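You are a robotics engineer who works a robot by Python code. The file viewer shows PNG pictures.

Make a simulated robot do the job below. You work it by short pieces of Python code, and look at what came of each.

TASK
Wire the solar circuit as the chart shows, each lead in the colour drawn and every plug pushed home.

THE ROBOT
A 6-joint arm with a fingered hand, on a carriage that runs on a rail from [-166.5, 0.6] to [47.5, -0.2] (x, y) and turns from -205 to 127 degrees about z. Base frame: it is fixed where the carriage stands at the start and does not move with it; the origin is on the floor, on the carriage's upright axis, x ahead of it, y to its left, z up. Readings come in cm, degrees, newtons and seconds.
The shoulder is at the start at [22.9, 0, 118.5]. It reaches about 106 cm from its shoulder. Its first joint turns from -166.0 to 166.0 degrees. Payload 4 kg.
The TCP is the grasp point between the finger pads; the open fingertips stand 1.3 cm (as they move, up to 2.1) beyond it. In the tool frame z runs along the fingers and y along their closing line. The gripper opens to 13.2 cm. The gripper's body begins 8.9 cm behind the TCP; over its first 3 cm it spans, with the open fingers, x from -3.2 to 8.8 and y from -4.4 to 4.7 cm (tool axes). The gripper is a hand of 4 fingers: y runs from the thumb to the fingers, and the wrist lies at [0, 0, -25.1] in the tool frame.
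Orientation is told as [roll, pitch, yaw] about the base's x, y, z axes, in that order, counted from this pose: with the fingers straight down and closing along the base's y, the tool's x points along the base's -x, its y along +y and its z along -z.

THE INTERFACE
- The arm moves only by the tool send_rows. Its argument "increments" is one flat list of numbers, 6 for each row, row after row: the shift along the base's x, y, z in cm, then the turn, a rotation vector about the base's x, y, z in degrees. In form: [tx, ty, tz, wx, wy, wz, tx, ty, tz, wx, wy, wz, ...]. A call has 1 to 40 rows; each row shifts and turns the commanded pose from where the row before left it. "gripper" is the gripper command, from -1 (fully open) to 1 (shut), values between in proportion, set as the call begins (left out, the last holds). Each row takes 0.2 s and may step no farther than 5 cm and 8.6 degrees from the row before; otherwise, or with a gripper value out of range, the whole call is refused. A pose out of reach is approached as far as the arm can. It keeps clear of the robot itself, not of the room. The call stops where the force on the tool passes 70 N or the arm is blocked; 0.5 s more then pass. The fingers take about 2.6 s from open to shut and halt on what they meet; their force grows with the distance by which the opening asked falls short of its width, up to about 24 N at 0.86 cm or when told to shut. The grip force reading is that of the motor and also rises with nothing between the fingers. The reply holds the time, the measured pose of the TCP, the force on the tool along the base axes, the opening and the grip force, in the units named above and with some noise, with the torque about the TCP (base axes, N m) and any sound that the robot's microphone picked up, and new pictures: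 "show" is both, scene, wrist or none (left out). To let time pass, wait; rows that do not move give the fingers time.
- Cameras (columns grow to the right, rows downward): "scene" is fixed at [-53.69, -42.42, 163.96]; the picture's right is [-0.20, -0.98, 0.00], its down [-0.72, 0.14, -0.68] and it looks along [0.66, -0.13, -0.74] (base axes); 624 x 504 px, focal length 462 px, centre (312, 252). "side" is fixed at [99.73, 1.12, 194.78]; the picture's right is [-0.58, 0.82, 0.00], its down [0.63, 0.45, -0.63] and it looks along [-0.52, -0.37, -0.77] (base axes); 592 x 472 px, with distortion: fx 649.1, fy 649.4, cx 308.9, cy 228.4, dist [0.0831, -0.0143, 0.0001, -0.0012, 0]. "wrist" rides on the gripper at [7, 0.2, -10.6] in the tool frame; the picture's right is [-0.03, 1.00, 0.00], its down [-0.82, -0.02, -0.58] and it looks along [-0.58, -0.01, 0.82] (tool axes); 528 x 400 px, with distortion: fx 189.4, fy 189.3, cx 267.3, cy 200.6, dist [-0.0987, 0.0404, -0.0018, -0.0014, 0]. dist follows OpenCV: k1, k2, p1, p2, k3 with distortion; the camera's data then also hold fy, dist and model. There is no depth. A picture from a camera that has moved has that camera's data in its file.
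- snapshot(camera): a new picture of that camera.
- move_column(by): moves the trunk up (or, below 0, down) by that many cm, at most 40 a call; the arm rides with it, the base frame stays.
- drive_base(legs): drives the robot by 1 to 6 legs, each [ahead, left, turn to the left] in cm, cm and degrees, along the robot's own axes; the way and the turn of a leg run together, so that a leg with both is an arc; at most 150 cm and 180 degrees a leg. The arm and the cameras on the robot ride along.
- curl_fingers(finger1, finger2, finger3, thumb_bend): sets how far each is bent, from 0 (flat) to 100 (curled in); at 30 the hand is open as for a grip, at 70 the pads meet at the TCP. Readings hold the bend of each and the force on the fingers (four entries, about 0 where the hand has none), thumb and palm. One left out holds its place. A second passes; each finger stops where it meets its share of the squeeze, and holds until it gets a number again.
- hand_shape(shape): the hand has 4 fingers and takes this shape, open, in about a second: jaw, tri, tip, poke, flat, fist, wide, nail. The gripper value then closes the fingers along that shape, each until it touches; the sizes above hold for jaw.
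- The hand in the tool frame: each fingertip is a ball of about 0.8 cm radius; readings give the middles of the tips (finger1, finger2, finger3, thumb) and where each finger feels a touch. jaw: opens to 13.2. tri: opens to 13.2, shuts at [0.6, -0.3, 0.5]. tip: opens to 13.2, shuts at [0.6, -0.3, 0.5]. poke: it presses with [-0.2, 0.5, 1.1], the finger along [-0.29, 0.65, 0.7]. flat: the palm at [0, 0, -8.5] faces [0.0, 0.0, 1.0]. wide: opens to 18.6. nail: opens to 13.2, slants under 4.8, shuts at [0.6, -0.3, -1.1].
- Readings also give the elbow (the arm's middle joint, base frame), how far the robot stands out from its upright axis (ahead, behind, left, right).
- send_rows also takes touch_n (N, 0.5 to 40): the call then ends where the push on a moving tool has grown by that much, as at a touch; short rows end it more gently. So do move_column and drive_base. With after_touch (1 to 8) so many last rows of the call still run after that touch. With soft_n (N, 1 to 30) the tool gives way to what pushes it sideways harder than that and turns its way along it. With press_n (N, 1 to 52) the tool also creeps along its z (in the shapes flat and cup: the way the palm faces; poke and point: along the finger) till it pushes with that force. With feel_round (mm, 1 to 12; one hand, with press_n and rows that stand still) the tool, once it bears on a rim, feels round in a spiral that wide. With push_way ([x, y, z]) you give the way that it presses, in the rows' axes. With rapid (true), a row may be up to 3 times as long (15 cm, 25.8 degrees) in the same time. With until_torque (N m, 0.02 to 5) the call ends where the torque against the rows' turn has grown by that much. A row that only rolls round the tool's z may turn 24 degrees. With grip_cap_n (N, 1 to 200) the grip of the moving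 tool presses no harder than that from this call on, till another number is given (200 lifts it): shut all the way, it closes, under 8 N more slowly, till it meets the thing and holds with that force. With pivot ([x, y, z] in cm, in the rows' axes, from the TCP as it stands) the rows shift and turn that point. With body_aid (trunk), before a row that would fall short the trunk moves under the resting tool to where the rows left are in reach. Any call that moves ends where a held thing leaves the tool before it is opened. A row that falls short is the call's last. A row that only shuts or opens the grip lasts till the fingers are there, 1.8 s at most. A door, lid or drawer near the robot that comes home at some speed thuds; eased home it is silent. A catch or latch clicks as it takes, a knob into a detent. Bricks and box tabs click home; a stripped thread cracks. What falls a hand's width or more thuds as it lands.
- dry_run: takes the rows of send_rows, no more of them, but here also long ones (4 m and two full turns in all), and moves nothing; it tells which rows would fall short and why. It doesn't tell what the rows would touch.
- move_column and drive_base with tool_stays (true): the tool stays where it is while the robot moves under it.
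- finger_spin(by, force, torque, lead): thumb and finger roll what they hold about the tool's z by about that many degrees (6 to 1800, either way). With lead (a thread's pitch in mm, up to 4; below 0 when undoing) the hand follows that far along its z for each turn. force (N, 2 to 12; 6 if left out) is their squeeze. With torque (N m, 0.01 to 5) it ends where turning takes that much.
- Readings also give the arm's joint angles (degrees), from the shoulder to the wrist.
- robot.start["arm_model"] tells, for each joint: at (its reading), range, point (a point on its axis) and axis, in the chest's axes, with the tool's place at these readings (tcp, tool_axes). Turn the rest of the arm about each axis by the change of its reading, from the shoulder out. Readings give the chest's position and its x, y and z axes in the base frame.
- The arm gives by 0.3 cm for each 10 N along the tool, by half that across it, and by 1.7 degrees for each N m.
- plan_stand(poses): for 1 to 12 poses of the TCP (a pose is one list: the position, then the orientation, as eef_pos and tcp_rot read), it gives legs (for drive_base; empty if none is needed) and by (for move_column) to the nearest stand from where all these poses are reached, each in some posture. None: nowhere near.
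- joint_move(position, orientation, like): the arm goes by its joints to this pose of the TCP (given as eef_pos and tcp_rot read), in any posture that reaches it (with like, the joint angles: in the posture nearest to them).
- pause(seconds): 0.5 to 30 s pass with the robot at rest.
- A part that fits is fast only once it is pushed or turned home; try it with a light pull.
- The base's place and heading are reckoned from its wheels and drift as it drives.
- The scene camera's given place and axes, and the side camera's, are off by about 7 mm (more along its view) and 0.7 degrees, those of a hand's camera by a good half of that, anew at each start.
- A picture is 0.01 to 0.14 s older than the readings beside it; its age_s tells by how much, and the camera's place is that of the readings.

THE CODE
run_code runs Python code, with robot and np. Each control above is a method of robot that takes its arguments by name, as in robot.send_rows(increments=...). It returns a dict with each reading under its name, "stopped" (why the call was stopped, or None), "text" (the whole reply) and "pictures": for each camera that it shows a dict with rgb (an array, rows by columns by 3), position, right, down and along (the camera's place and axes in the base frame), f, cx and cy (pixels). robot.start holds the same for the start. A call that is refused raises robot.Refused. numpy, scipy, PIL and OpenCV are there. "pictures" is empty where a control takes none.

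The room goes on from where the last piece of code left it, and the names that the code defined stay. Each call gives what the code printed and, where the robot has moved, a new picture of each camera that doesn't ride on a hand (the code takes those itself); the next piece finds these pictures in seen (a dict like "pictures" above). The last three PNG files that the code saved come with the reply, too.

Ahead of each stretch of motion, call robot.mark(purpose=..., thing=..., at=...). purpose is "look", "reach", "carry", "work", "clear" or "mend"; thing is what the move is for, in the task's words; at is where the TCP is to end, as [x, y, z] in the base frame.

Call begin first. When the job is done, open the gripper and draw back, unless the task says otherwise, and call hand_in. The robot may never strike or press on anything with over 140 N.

Request:
begin()

```text
The code runs in /workdir/runs/start0.
time: 0.0
eef_pos: [14.66, -34.35, 103.61]
tcp_rot: [0.0, 0.0, 0.0]
contact_force: [-0.2, 0.6, 0.0]
torque: [0.0, 0.0, -0.01]
width: 13.17
grip_force: 0.0
shape: jaw
bend: [30.0, 30.0, 30.0, 30.0]
finger forces: [0.0, 0.1, 0.0, 0.0, 0.0, 0.0]
fingertips: [[1.81, 7.4, 0.49], [-1.78, 7.41, 0.53], [-1.84, -7.42, 0.54], [1.76, -7.38, 0.49]]
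joint angles: [103.4, 12.0, 0.0, 137.3, 0.0, 30.7, 166.6]
elbow: [19.84, -12.33, 159.03]
trunk travel left (down, up): [-50.0, 12.8]
robot x, y, heading: [0.37, -0.17, 0.3]
stands out: [70.5, 189.6, 23.8, 42.7]
chest position: [22.89, 0.07, 118.55]
chest axes: [[1.0, 0.0, 0.0], [0.0, 1.0, 0.0], [0.0, 0.0, 1.0]]
at 0 s; pictures: scene, side
```

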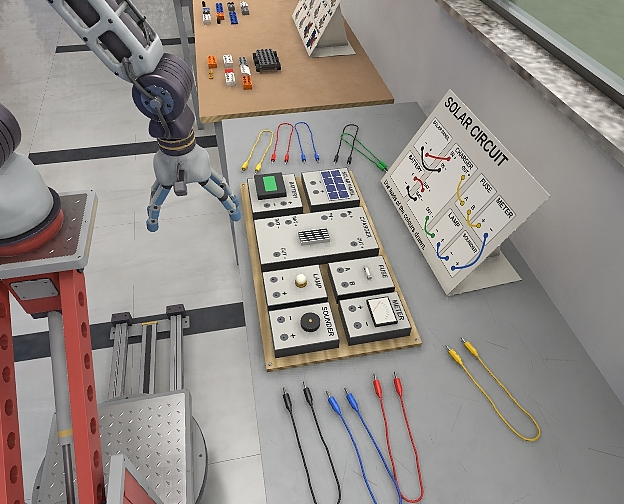

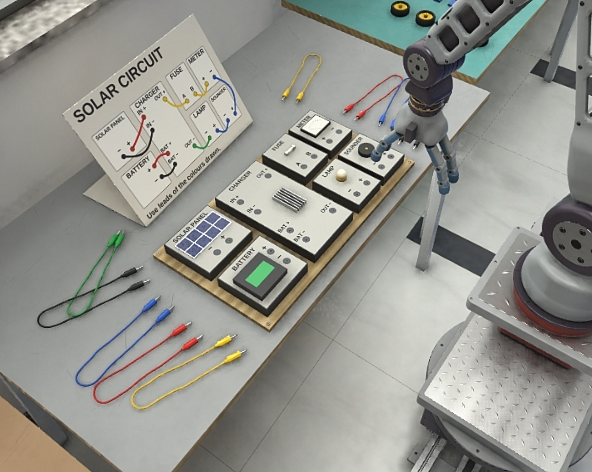

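```python
from PIL import Image
import cv2, json
print(robot.start.keys())
for k,v in robot.start.items():
    if k not in('pictures','text'): print(k, v)
for c,p in robot.start['pictures'].items():
    print(c,{k:v for k,v in p.items() if k!='rgb'})
def save(img,name,box=None,s=1):
    im=Image.fromarray(img)
    if box: im=im.crop(box)
    im=im.resize((int(im.width*s),int(im.height*s)),Image.LANCZOS)
    im.save(name)
w=robot.snapshot(camera='wrist')
print(w.keys())
print({k:v for k,v in w['pictures']['wrist'].items() if k!='rgb'})
save(w['pictures']['wrist']['rgb'],'w.png',None,2)
save(robot.start['pictures']['side']['rgb'],'a.png',(50,0,270,230),5)
save(robot.start['pictures']['scene']['rgb'],'b.png',(370,80,560,300),5)
```

```text
dict_keys(['stopped', 'text', 'time', 'eef_pos', 'tcp_rot', 'contact_force', 'torque', 'width', 'grip_force', 'shape', 'bend', 'finger forces', 'fingertips', 'joint angles', 'elbow', 'trunk travel left (down, up)', 'robot x, y, heading', 'stands out', 'chest position', 'chest axes', 'pictures', 'arm_model'])
stopped None
time 0.0
eef_pos [14.66, -34.35, 103.61]
tcp_rot [0.0, 0.0, 0.0]
contact_force [-0.2, 0.6, 0.0]
torque [0.0, 0.0, -0.01]
width 13.17
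grip_force 0.0
shape jaw
bend [30.0, 30.0, 30.0, 30.0]
finger forces [0.0, 0.1, 0.0, 0.0, 0.0, 0.0]
fingertips [[1.81, 7.4, 0.49], [-1.78, 7.41, 0.53], [-1.84, -7.42, 0.54], [1.76, -7.38, 0.49]]
joint angles [103.4, 12.0, 0.0, 137.3, 0.0, 30.7, 166.6]
elbow [19.84, -12.33, 159.03]
trunk travel left (down, up) [-50.0, 12.8]
robot x, y, heading [0.37, -0.17, 0.3]
stands out [70.5, 189.6, 23.8, 42.7]
chest position [22.89, 0.07, 118.55]
chest axes [[1.0, 0.0, 0.0], [0.0, 1.0, 0.0], [0.0, 0.0, 1.0]]
arm_model {'at': [103.4, 12.05, 0.0, 137.29, 0.0, 30.66, 166.59], 'range': [[-164.0, 164.0], [-84.0, 118.0], [0.0, 0.0], [2.0, 147.0], [-164.0, 164.0], [-115.0, 115.0], [-172.0, 172.0]], 'point': [[0.0, 0.0, -16.25], [0.0, 0.0, 0.0], [-0.62, -2.58, 12.44], [-2.96, -12.42, 40.63], [-5.18, -21.74, 32.32], [-8.2, -34.42, 10.33], [-8.2, -34.42, 3.33]], 'axis': [[0.0, 0.0, -1.0], [0.9728, -0.2318, 0.0], [0.0, 0.0, 0.0], [0.9728, -0.2318, 0.0], [-0.1182, -0.4961, -0.8602], [0.9728, -0.2318, 0.0], [0.0, 0.0, -1.0]], 'slides': [False, False, False, False, False, False, False], 'tcp': [-8.2, -34.42, -14.81], 'tool_axes': [[-1.0, -0.0001, 0.0], [-0.0001, 1.0, 0.0], [0.0, 0.0, -1.0]]}
scene {'position': array([-53.69, -42.42, 163.96]), 'right': array([-0.1953, -0.9807,  0.    ]), 'down': array([-0.7235,  0.1441, -0.6751]), 'along': array([ 0.6621, -0.1319, -0.7378]), 'f': 461.8, 'cx': 312.0, 'cy': 252.0, 'age_s': 0.048}
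wrist {'position': array([  7.77, -34.22, 114.44]), 'right': array([ 2.690e-02,  9.997e-01, -6.000e-04]), 'down': array([ 0.8164, -0.0217,  0.5771]), 'along': array([ 0.5769, -0.0161, -0.8166]), 'f': 189.4, 'cx': 267.3, 'cy': 200.6, 'fy': 189.3, 'dist': array([-0.0987,  0.0404, -0.0018, -0.0014,  0.    ]), 'model': 'radial', 'age_s': 0.02}
side {'position': array([ 99.73,   1.12, 194.78]), 'right': array([-0.5782,  0.8159,  0.    ]), 'down': array([ 0.6316,  0.4475, -0.6331]), 'along': array([-0.5166, -0.366 , -0.7741]), 'f': 649.1, 'cx': 308.9, 'cy': 228.4, 'fy': 649.4, 'dist': array([ 0.0831, -0.0143,  0.0001, -0.0012,  0.    ]), 'model': 'radial', 'age_s': 0.084}
dict_keys(['stopped', 'text', 'taken', 'pictures'])
{'position': array([  7.77, -34.22, 114.44]), 'right': array([ 2.690e-02,  9.997e-01, -6.000e-04]), 'down': array([ 0.8164, -0.0217,  0.5771]), 'along': array([ 0.5769, -0.0161, -0.8166]), 'f': 189.4, 'cx': 267.3, 'cy': 200.6, 'fy': 189.3, 'dist': array([-0.0987,  0.0404, -0.0018, -0.0014,  0.    ]), 'model': 'radial', 'age_s': 0.02}
at 0 s; pictures: w.png, a.png, b.png
```

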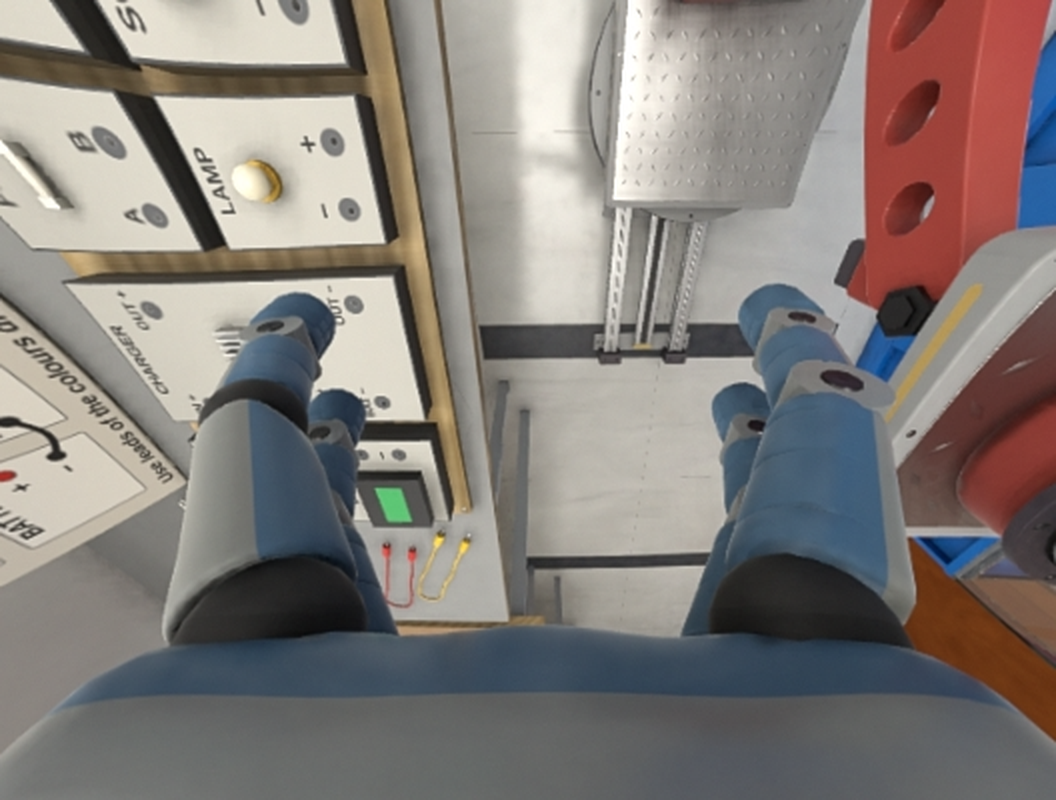

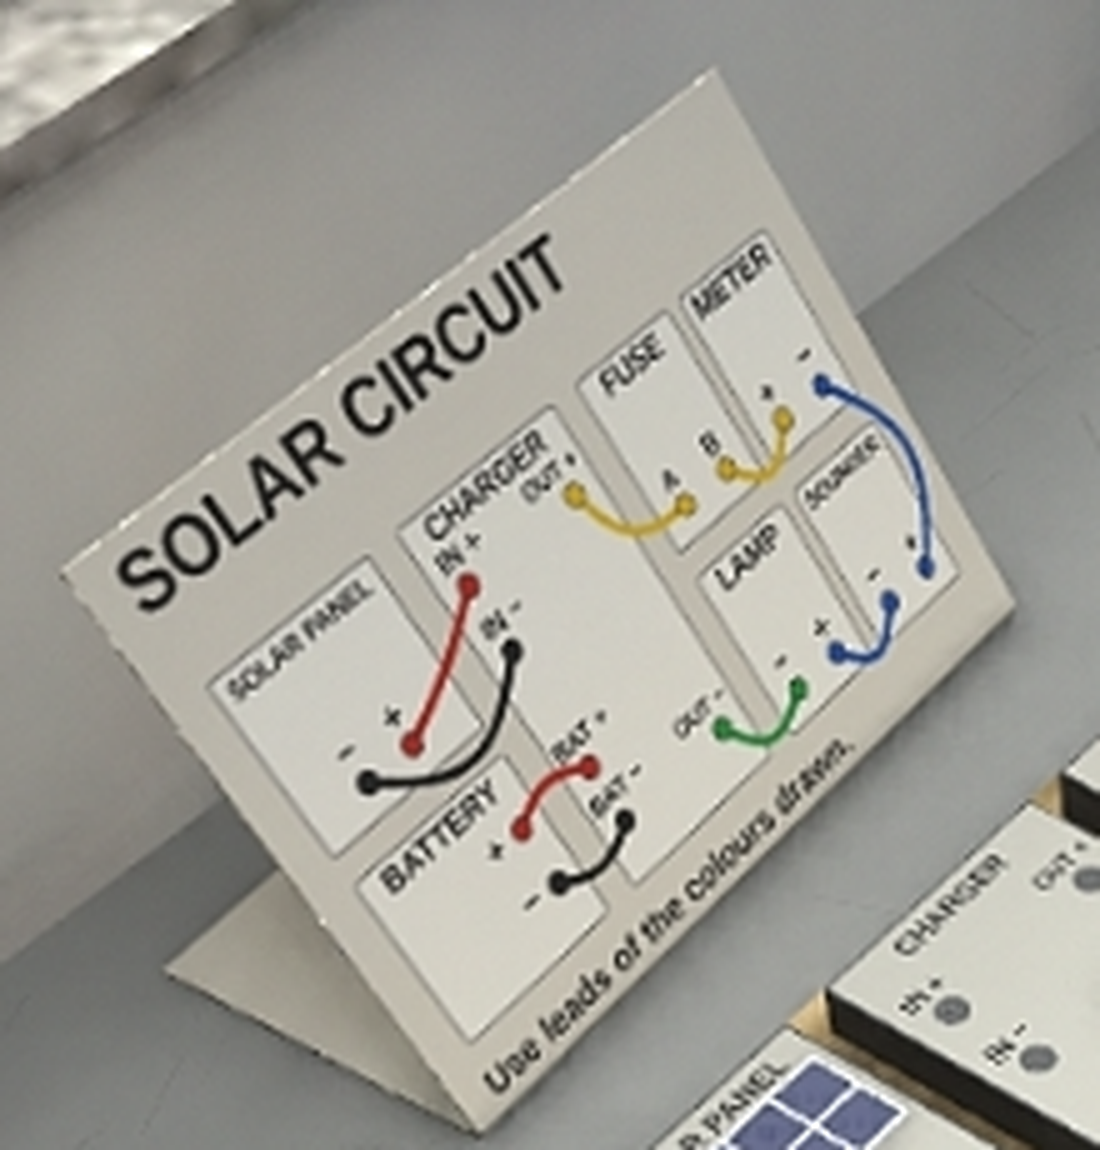

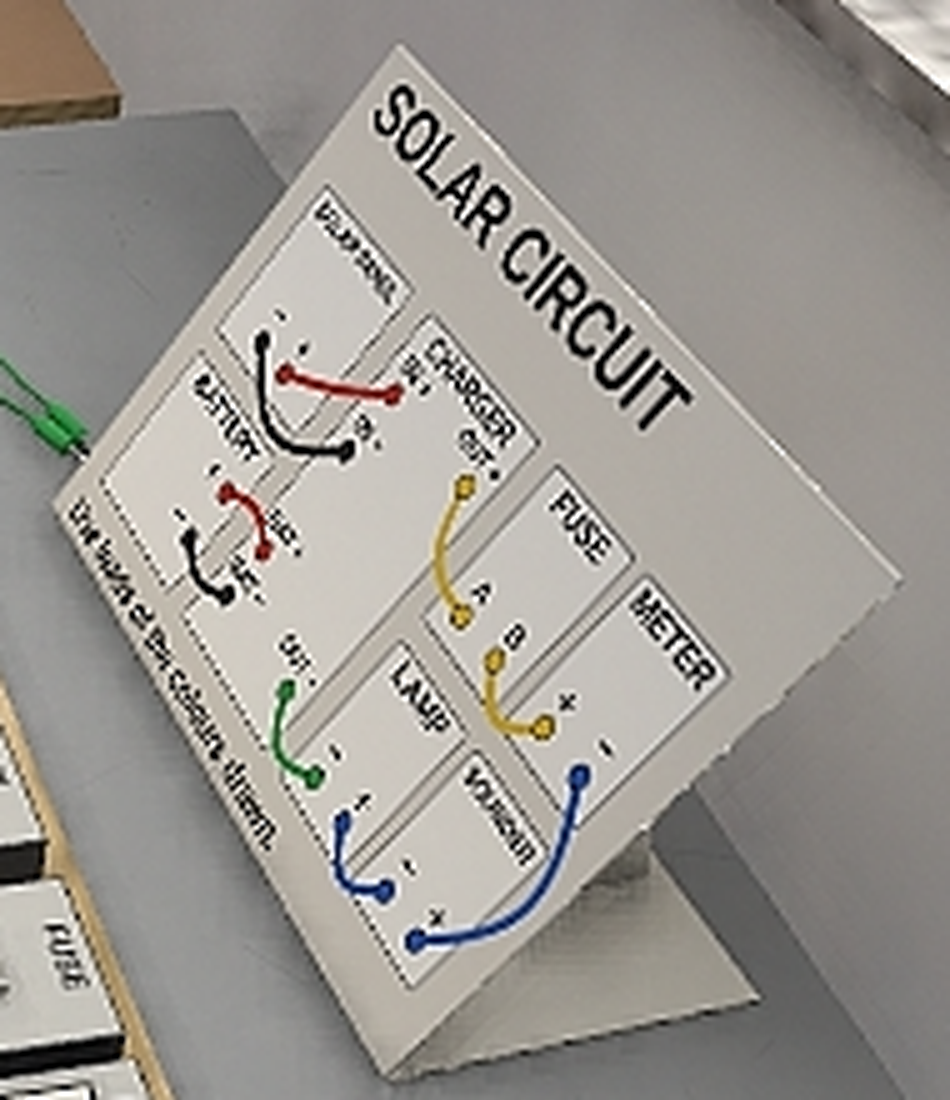

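```python
def avg(cam,n=8):
    ps=[robot.snapshot(camera=cam)['pictures'][cam] for i in range(n)]
    p=dict(ps[-1]); p['rgb']=np.clip(np.mean([q['rgb'].astype(float) for q in ps],0)+.5,0,255).astype(np.uint8)
    return p
S0=avg('scene'); D0=avg('side'); W0=avg('wrist')
save(S0['rgb'],'a.png',(230,155,440,385),5)
save(D0['rgb'],'b.png',(140,95,430,340),4)
save(D0['rgb'],'c.png',(20,215,270,425),4.5)
```

```text
at 0 s; pictures: a.png, b.png, c.png
```

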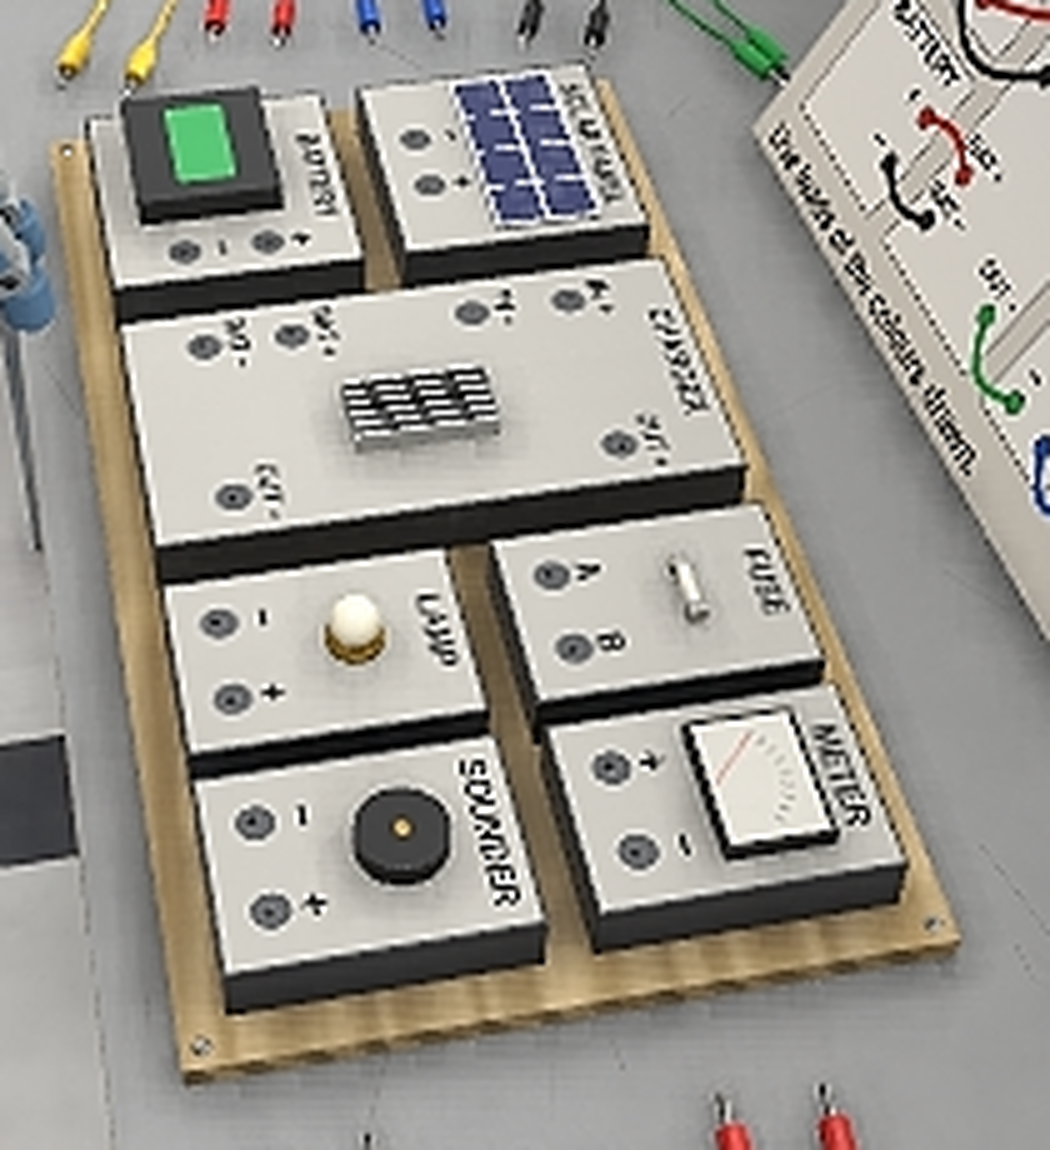

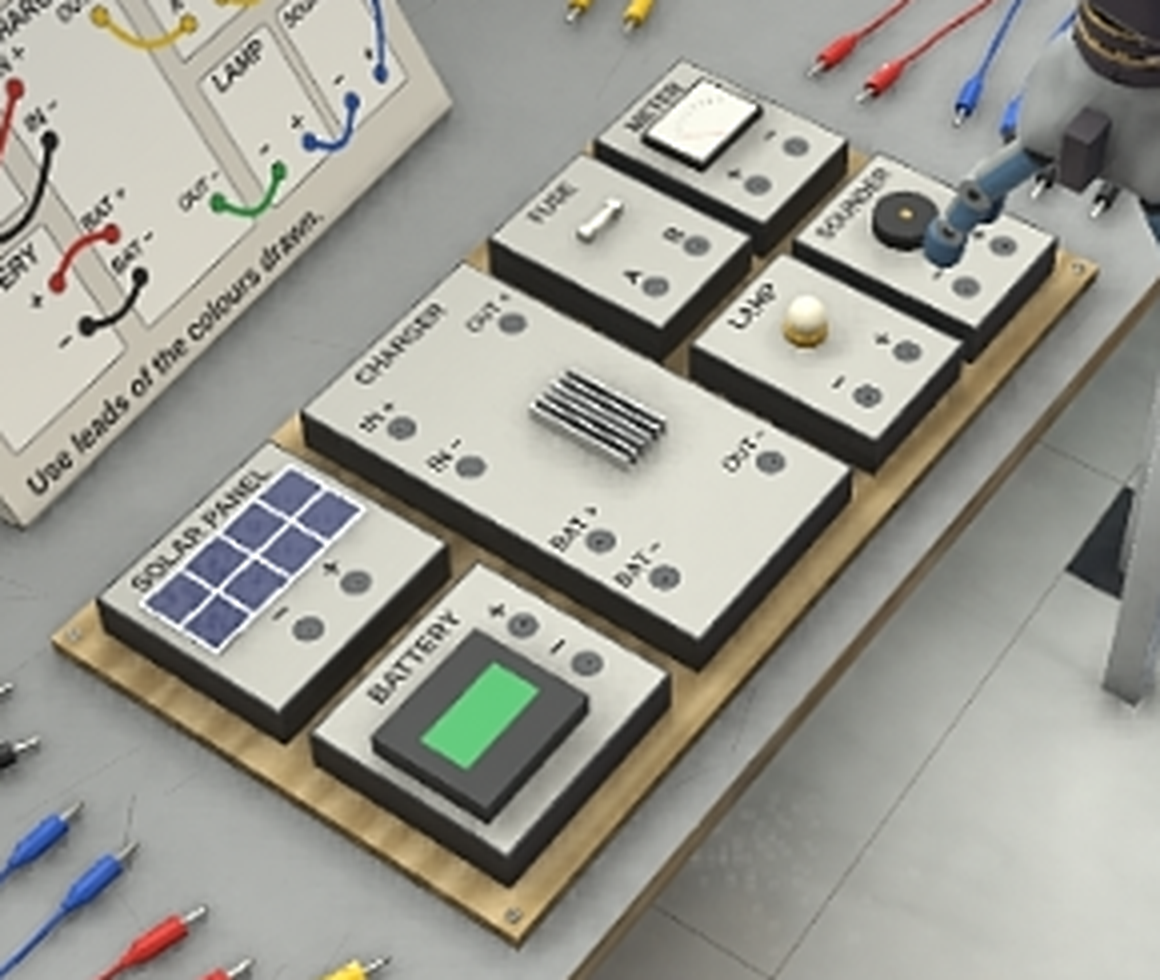

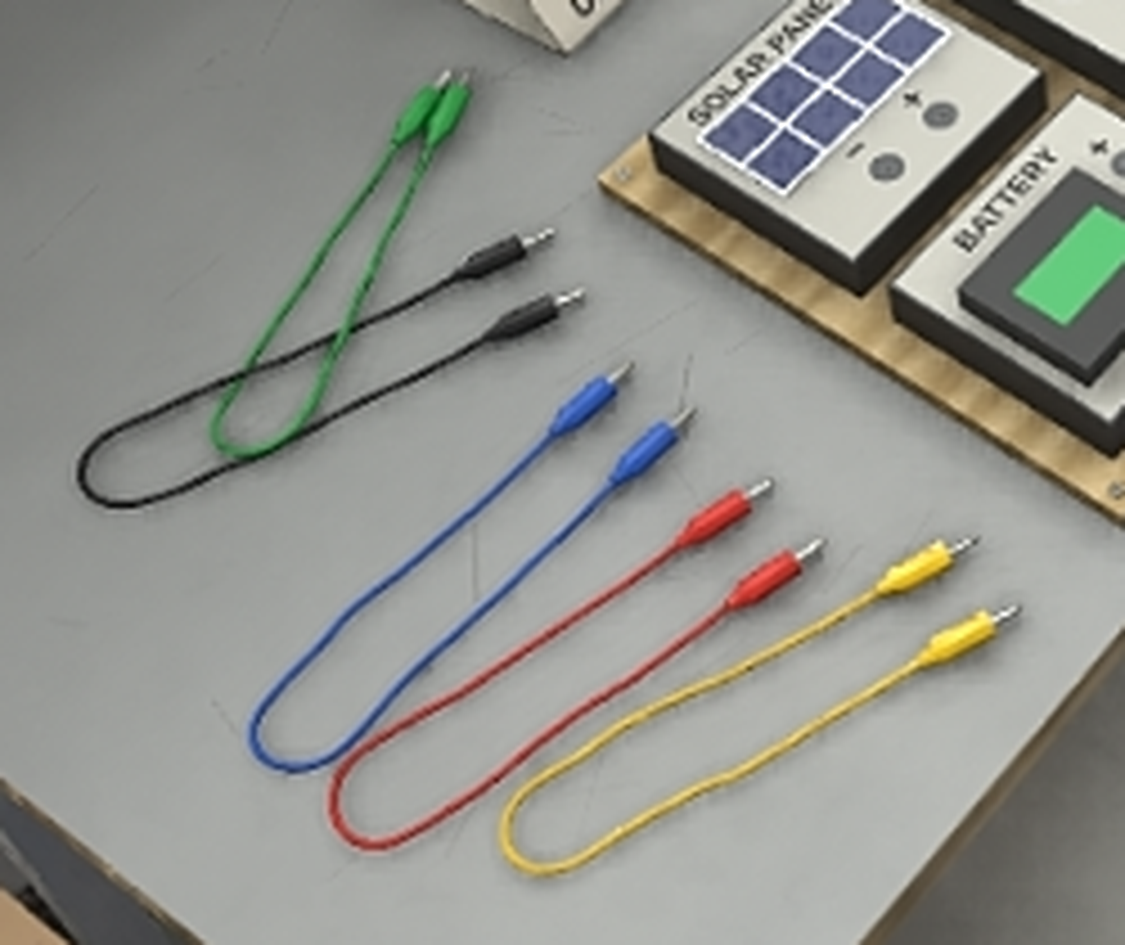

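```python
from scipy.spatial.transform import Rotation as Rot
from scipy.optimize import least_squares
np.set_printoptions(precision=2,suppress=True,linewidth=160)
def camR(p): 
    R=np.array([p['right'],p['down'],p['along']],float).T
    u,s,vt=np.linalg.svd(R); return u@vt
def Kof(p): return np.array([[p['f'],0,p['cx']],[0,p.get('fy',p['f']),p['cy']],[0,0,1.]])
def Dof(p): return np.array(p.get('dist',np.zeros(5)),float)
def proj(p,X):
    X=np.atleast_2d(np.array(X,float)); c=(X-p['position'])@camR(p)
    x=c[:,0]/c[:,2]; y=c[:,1]/c[:,2]; k1,k2,p1,p2,k3=Dof(p); r2=x*x+y*y
    f=1+k1*r2+k2*r2**2+k3*r2**3
    xd=x*f+2*p1*x*y+p2*(r2+2*x*x); yd=y*f+p1*(r2+2*y*y)+2*p2*x*y
    return np.c_[p['f']*xd+p['cx'],p.get('fy',p['f'])*yd+p['cy']]
def ray(p,uv):
    uv=np.atleast_2d(np.array(uv,float))
    n=cv2.undistortPointsIter(uv.reshape(-1,1,2),Kof(p),Dof(p),None,None,(3,100,1e-9)).reshape(-1,2)
    d=np.c_[n,np.ones(len(n))]@camR(p).T
    return d/np.linalg.norm(d,axis=1)[:,None]
def onz(p,uv,z):
    d=ray(p,uv); t=(z-p['position'][2])/d[:,2]; return p['position']+d*t[:,None]
def tri(obs):
    A=np.zeros((3,3));b=np.zeros(3)
    for p,uv in obs:
        d=ray(p,uv)[0]; M=np.eye(3)-np.outer(d,d); A+=M; b+=M@p['position']
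    X=np.linalg.solve(A,b)
    return X,[float(np.linalg.norm(np.cross(X-p['position'],ray(p,uv)[0]))) for p,uv in obs]
sc={'S-':(414,139),'S+':(430,185),'B-':(184,251),'B+':(268,242),'CB-':(204,346),'CB+':(291,335),'IN-':(472,313),'IN+':(568,300),'O+':(619,444),'O-':(233,496),'FA':(552,575),'FB':(573,648),'L-':(218,623),'L+':(232,698),'M+':(611,767),'M-':(638,852),'N-':(254,822),'N+':(270,911)}
sd={'S-':(309,628),'S+':(356,582),'B+':(523,625),'B-':(587,662),'CB+':(600,541),'CB-':(665,577),'IN+':(400,427),'IN-':(470,466),'O+':(512,323),'O-':(771,461),'FA':(654,286),'FB':(696,245),'L-':(867,395),'L+':(907,351),'M+':(757,185),'M-':(796,146),'N-':(965,287),'N+':(1003,245)}
wr={'L+':(332,142),'L-':(350,209),'FB':(108,142),'FA':(154,215),'O+':(151,310),'O-':(353,304),'CB-':(382,403),'B-':(399,455)}
sc={k:np.array(v)/5+[230-.5,155-.5] for k,v in sc.items()}
sd={k:np.array(v)/4+[140-.5,95-.5] for k,v in sd.items()}
wr={k:np.array(v)/2-.5 for k,v in wr.items()}
for k in sc:
    X,e=tri([(S0,sc[k]),(D0,sd[k])])
    s=f'{k:4s} {X} {np.array(e)}'
    if k in wr: s+=f'  wrist on z: {onz(W0,wr[k],X[2])[0]}'
    print(s)
save(S0['rgb'],'a.png',(260,325,560,504),4)
save(S0['rgb'],'b.png',(225,105,405,185),6)
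save(D0['rgb'],'c.png',(270,40,430,150),7)
```

```text
S-   [ 42.84 -62.35  84.79] [0.73 0.73]
S+   [ 38.97 -62.41  84.71] [0.69 0.69]
B-   [ 36.11 -48.99  84.86] [0.74 0.74]  wrist on z: [ 35.26 -49.7   84.86]
B+   [ 36.07 -53.3   84.75] [0.7 0.7]
CB-  [ 29.04 -49.03  84.75] [0.71 0.71]  wrist on z: [ 28.45 -49.78  84.75]
CB+  [ 29.05 -53.38  84.71] [0.72 0.72]
IN-  [ 28.92 -62.53  84.67] [0.71 0.71]
IN+  [ 28.94 -67.51  84.67] [0.74 0.74]
O+   [ 18.76 -67.45  84.58] [0.68 0.68]  wrist on z: [ 18.28 -67.82  84.58]
O-   [ 18.84 -49.    84.74] [0.72 0.72]  wrist on z: [ 18.4  -49.66  84.74]
FA   [ 11.44 -62.43  84.57] [0.7 0.7]  wrist on z: [ 11.08 -62.78  84.57]
FB   [  7.17 -62.36  84.58] [0.72 0.72]  wrist on z: [  6.93 -62.72  84.58]
L-   [ 11.48 -47.3   84.7 ] [0.75 0.75]  wrist on z: [ 11.24 -47.82  84.7 ]
L+   [  7.23 -47.29  84.7 ] [0.73 0.73]  wrist on z: [  7.1  -47.84  84.7 ]
M+   [  0.67 -62.37  84.53] [0.68 0.68]
M-   [ -3.65 -62.38  84.52] [0.68 0.68]
N-   [  0.77 -47.28  84.63] [0.74 0.74]
N+   [ -3.57 -47.27  84.63] [0.74 0.74]
at 0 s; pictures: a.png, b.png, c.png
```

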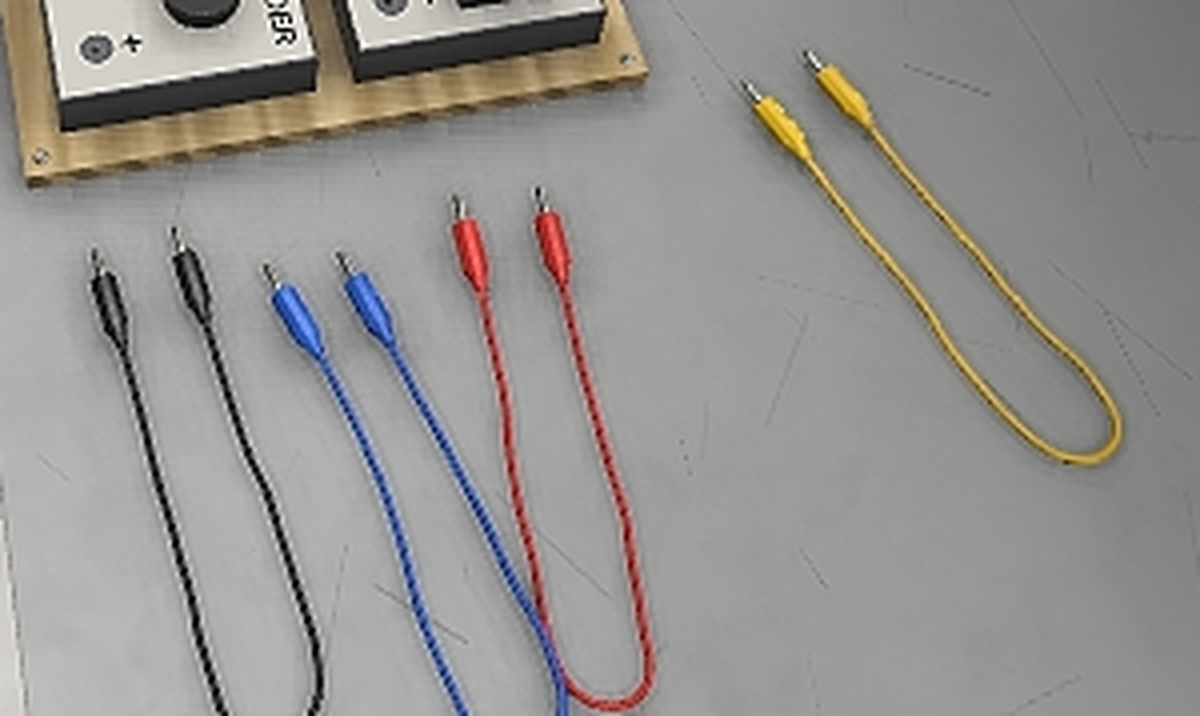

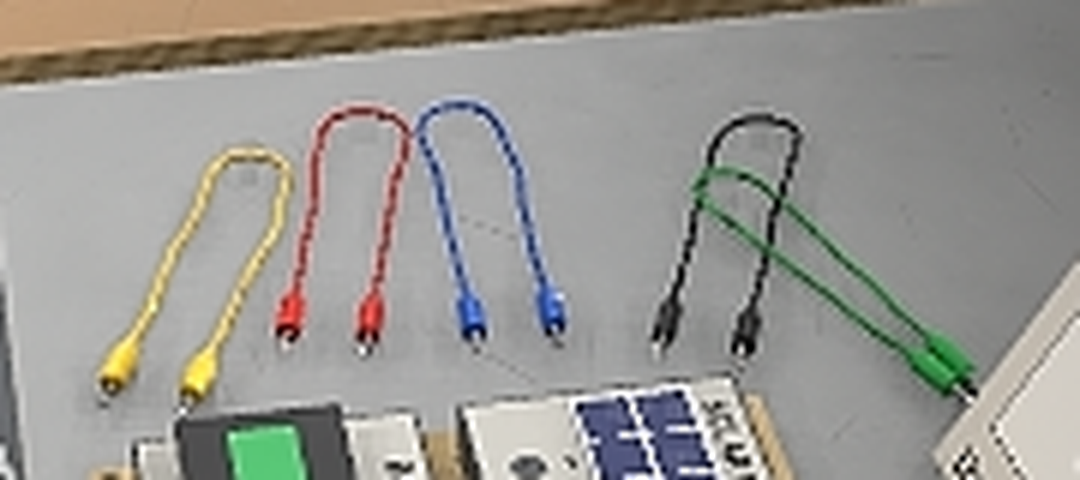

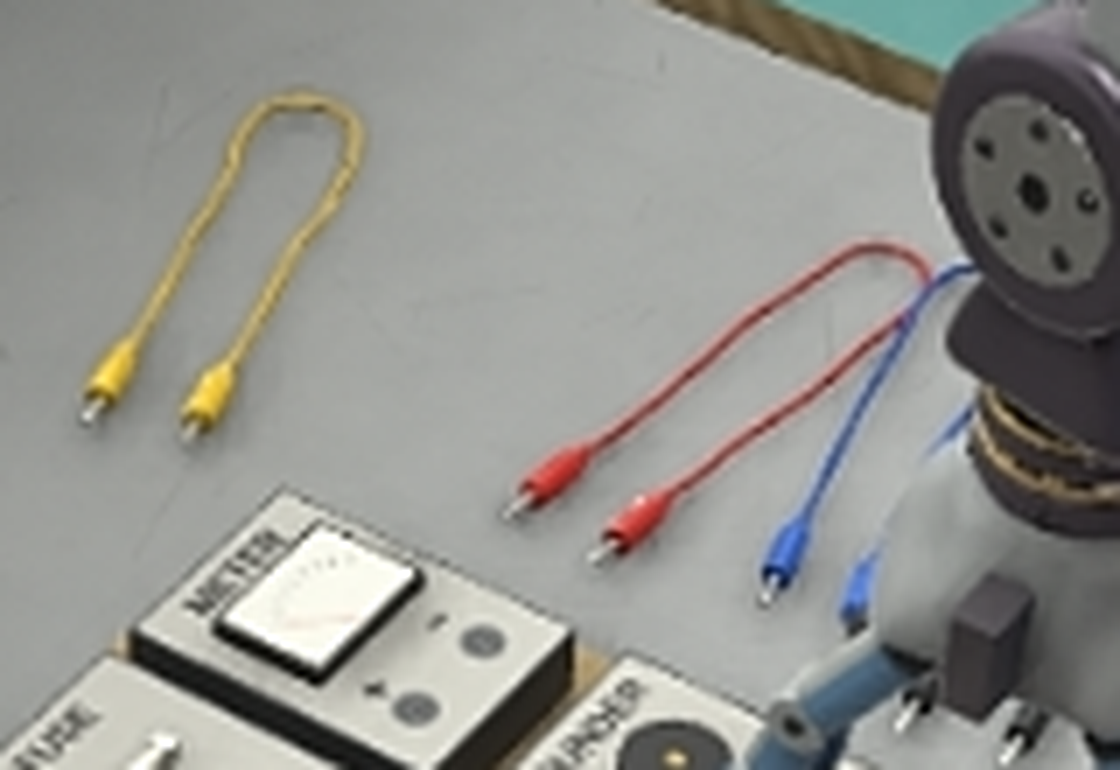

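```python
def cv(o,s): return lambda *uv: np.array(uv,float)/s+np.array(o)-.5
A=cv((260,325),4); B=cv((225,105),6); C=cv((270,40),7); E=cv((20,215),4.5)
# name: scene tip, scene rear, side tip, side rear   (n = -x side, p = +x side; 1 = nearer the robot)
PL={'nK1':(A(94,252),A(124,352),C(1005,760),None),'nK2':(A(174,230),A(207,326),C(900,727),None),
'nB1':(A(268,264),A(323,360),None,None),'nB2':(A(340,254),A(392,347),C(765,604),C(802,519)),
'nR1':(A(457,196),A(484,293),C(590,561),C(675,492)),'nR2':(A(539,188),A(565,286),C(506,516),C(592,449)),
'nY1':(A(745,82),A(809,160),C(187,439),C(233,364)),'nY2':(A(808,52),A(871,126),C(86,421),C(133,343)),
'pY1':(B(103,402),B(132,340),E(1019,609),E(918,661)),'pY2':(B(183,412),B(210,350),E(977,541),E(878,590)),
'pR1':(B(286,345),B(295,293),E(825,543),E(728,604)),'pR2':(B(365,351),B(375,296),E(772,484),E(678,545)),
'pB1':(B(477,347),B(467,295),E(694,411),E(612,480)),'pB2':(B(558,342),B(547,289),E(632,367),E(551,433)),
'pK1':(B(657,354),B(672,303),E(584,294),E(487,337)),'pK2':(B(739,362),B(752,309),E(553,234),E(456,275)),
'pG1':(None,None,E(468,72),E(428,150)),'pG2':(None,None,E(450,72),E(395,145))}
def pert(p,d):
    q=dict(p); R=Rot.from_rotvec(np.radians(d[3:6])).as_matrix()@camR(p)
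    q['position']=np.array(p['position'])+d[:3]; q['right'],q['down'],q['along']=R.T; return q
keys=list(sc); pk=[(k,i) for k in PL for i in (0,1) if PL[k][i] is not None and PL[k][i+2] is not None]
def unpack(x):
    return pert(S0,x[:6]),pert(D0,x[6:12]),pert(W0,x[12:18]),x[18],x[19],x[20:56].reshape(-1,2),x[56:].reshape(-1,2)
def res(x):
    s,d,w,zs,zp,P,Q=unpack(x); r=[]
    for k,p in zip(keys,P):
        X=[*p,zs]; r+=list((proj(s,X)[0]-sc[k])/.25)+list((proj(d,X)[0]-sd[k])/.25)
        if k in wr: r+=list((proj(w,X)[0]-wr[k])/.5)
    for (k,i),p in zip(pk,Q):
        X=[*p,zp]; r+=list((proj(s,X)[0]-PL[k][i])/.6)+list((proj(d,X)[0]-PL[k][i+2])/.6)
    r+=list(x[:3]/.6)+list(x[3:6]/.5)+list(x[6:9]/.6)+list(x[9:12]/.5)+list(x[12:15]/.3)+list(x[15:18]/.3)
    return np.array(r)
x0=np.r_[np.zeros(18),84.7,81,np.ravel([tri([(S0,sc[k]),(D0,sd[k])])[0][:2] for k in keys]),np.ravel([tri([(S0,PL[k][i]),(D0,PL[k][i+2])])[0][:2] for k,i in pk])]
sol=least_squares(res,x0); Sc,Dc,Wc,zs,zp,P,Q=unpack(sol.x)
print(sol.cost,sol.x[:20]); cov=np.linalg.inv(sol.jac.T@sol.jac); print(np.sqrt(np.diag(cov))[:24])
SOCK={k:np.array([*p,zs]) for k,p in zip(keys,P)}
for k in SOCK: print(k,SOCK[k])
PLUG={}
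for k,v in PL.items():
    pts=[]
    for i in (0,1):
        l=[onz(c,uv,zp)[0] for c,uv in ((Sc,v[i]),(Dc,v[i+2])) if uv is not None]; pts.append(np.mean(l,0))
    PLUG[k]=pts; d=pts[0]-pts[1]; print(k,pts[0],pts[1],round(np.linalg.norm(d),2),round(np.degrees(np.arctan2(d[1],d[0])),1))
a=cv((50,0),5); b=cv((370,80),5)
for n,u,v in [('top+x',a(62,572),b(400,44)),('top-x',a(713,68),b(902,578)),('bot+x',a(478,1134),b(53,508)),('bot-x',a(1015,604),b(388,1080))]:
    print(n,tri([(Dc,u),(Sc,v)]))
```

```text
15.512531182577602 [ 0.01 -0.39 -0.46 -0.53  0.01 -0.35  0.22  0.04 -0.02 -0.08 -0.04 -0.18 -0.06  0.09  0.12 -0.04  0.12  0.1  84.15 80.48]
[0.41 0.4  0.39 0.16 0.14 0.21 0.51 0.45 0.48 0.15 0.14 0.2  0.25 0.26 0.28 0.23 0.23 0.22 0.37 0.39 0.32 0.34 0.31 0.34]
S- [ 42.58 -63.46  84.15]
S+ [ 38.7  -63.46  84.15]
B- [ 35.9  -49.99  84.15]
B+ [ 35.84 -54.3   84.15]
CB- [ 28.81 -49.98  84.15]
CB+ [ 28.79 -54.33  84.15]
IN- [ 28.61 -63.51  84.15]
IN+ [ 28.61 -68.52  84.15]
O+ [ 18.41 -68.37  84.15]
O- [ 18.58 -49.89  84.15]
FA [ 11.09 -63.28  84.15]
FB [  6.83 -63.19  84.15]
L- [ 11.23 -48.11  84.15]
L+ [  6.99 -48.09  84.15]
M+ [  0.32 -63.15  84.15]
M- [ -4.   -63.14  84.15]
N- [  0.52 -48.03  84.15]
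N+ [ -3.83 -48.    84.15]
nK1 [-12.81 -46.33  80.48] [-17.87 -46.88  80.48] 5.09 6.2
nK2 [-12.29 -50.3   80.48] [-17.41 -50.89  80.48] 5.15 6.6
nB1 [-14.96 -54.37  80.48] [-20.06 -55.81  80.48] 5.3 15.8
nB2 [-15.12 -57.82  80.48] [-20.02 -59.09  80.48] 5.07 14.6
nR1 [-13.35 -64.33  80.48] [-18.46 -63.96  80.48] 5.13 -4.1
nR2 [-13.7  -68.37  80.48] [-18.82 -67.87  80.48] 5.15 -5.6
nY1 [-10.21 -80.81  80.48] [-14.96 -82.07  80.48] 4.92 14.9
nY2 [ -9.   -84.69  80.48] [-13.76 -86.    80.48] 4.94 15.3
pY1 [ 55.86 -45.22  80.48] [ 60.42 -47.17  80.48] 4.96 156.8
pY2 [ 54.32 -48.89  80.48] [ 58.83 -50.84  80.48] 4.91 156.6
pR1 [ 58.46 -54.43  80.48] [ 62.91 -55.7   80.48] 4.63 164.1
pR2 [ 57.38 -58.29  80.48] [ 61.94 -59.56  80.48] 4.73 164.4
pB1 [ 56.59 -63.79  80.48] [ 61.16 -64.21  80.48] 4.59 174.8
pB2 [ 56.34 -67.79  80.48] [ 60.91 -68.24  80.48] 4.6 174.4
pK1 [ 54.53 -72.44  80.48] [ 58.69 -74.29  80.48] 4.55 156.0
pK2 [ 52.99 -76.18  80.48] [ 57.21 -78.08  80.48] 4.63 155.9
pG1 [ 48.08 -86.63  80.48] [ 52.71 -84.65  80.48] 5.03 -156.9
pG2 [ 48.59 -87.36  80.48] [ 53.4  -86.19  80.48] 4.95 -166.3
top+x (array([ 45.15, -98.65, 106.48]), [0.06819874178867519, 0.06819874178867591])
top-x (array([   3.  , -101.09,  106.61]), [0.025670393660764824, 0.02567039366080768])
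bot+x (array([ 44.31, -83.65,  80.21]), [0.08197313791576924, 0.08197313791575417])
bot-x (array([  1.99, -86.13,  80.34]), [0.02847204511673915, 0.028472045116759232])
at 0 s; pictures: none, as the robot has not moved
```

```python
def show(r,keys=('stopped','time','eef_pos','tcp_rot','contact_force','torque','width','grip_force','finger forces','fingertips','joint angles')):
    print({k:r.get(k) for k in keys})
robot.mark(purpose='reach',thing='first plug of the red lead',at=[60.5,-55,81])
r=robot.hand_shape(shape='tip'); print(r['text'])
S1=avg('scene',4); D1=avg('side',4); W1=avg('wrist',4)
save(S1['rgb'],'a.png',(110,50,270,250),5)
save(D1['rgb'],'b.png',(350,30,490,210),6)
save(W1['rgb'],'c.png',None,2)
```

```text
time: 0.9
eef_pos: [14.66, -34.36, 103.61]
tcp_rot: [0.0, 0.0, 0.0]
contact_force: [0.4, 0.2, 0.0]
torque: [0.01, 0.0, 0.0]
width: 13.17
grip_force: 0.1
shape: tip
bend: [30.0, 30.0, 30.0, 30.0]
finger forces: [0.0, 0.0, 0.1, 0.1, 0.1, 0.1]
fingertips: [[1.81, 7.4, 0.49], [-1.78, 7.41, 0.53], [-1.84, -7.42, 0.54], [1.76, -7.38, 0.49]]
joint angles: [103.4, 12.0, 0.0, 137.3, 0.0, 30.7, 166.6]
elbow: [19.84, -12.33, 159.03]
trunk travel left (down, up): [-50.0, 12.8]
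robot x, y, heading: [0.37, -0.17, 0.3]
stands out: [70.5, 189.6, 23.8, 42.7]
chest position: [22.89, 0.07, 118.54]
chest axes: [[1.0, 0.0, 0.0], [0.0, 1.0, 0.0], [0.0, 0.0, 1.0]]
at 1 s; pictures: scene, side, a.png, b.png, c.png
```

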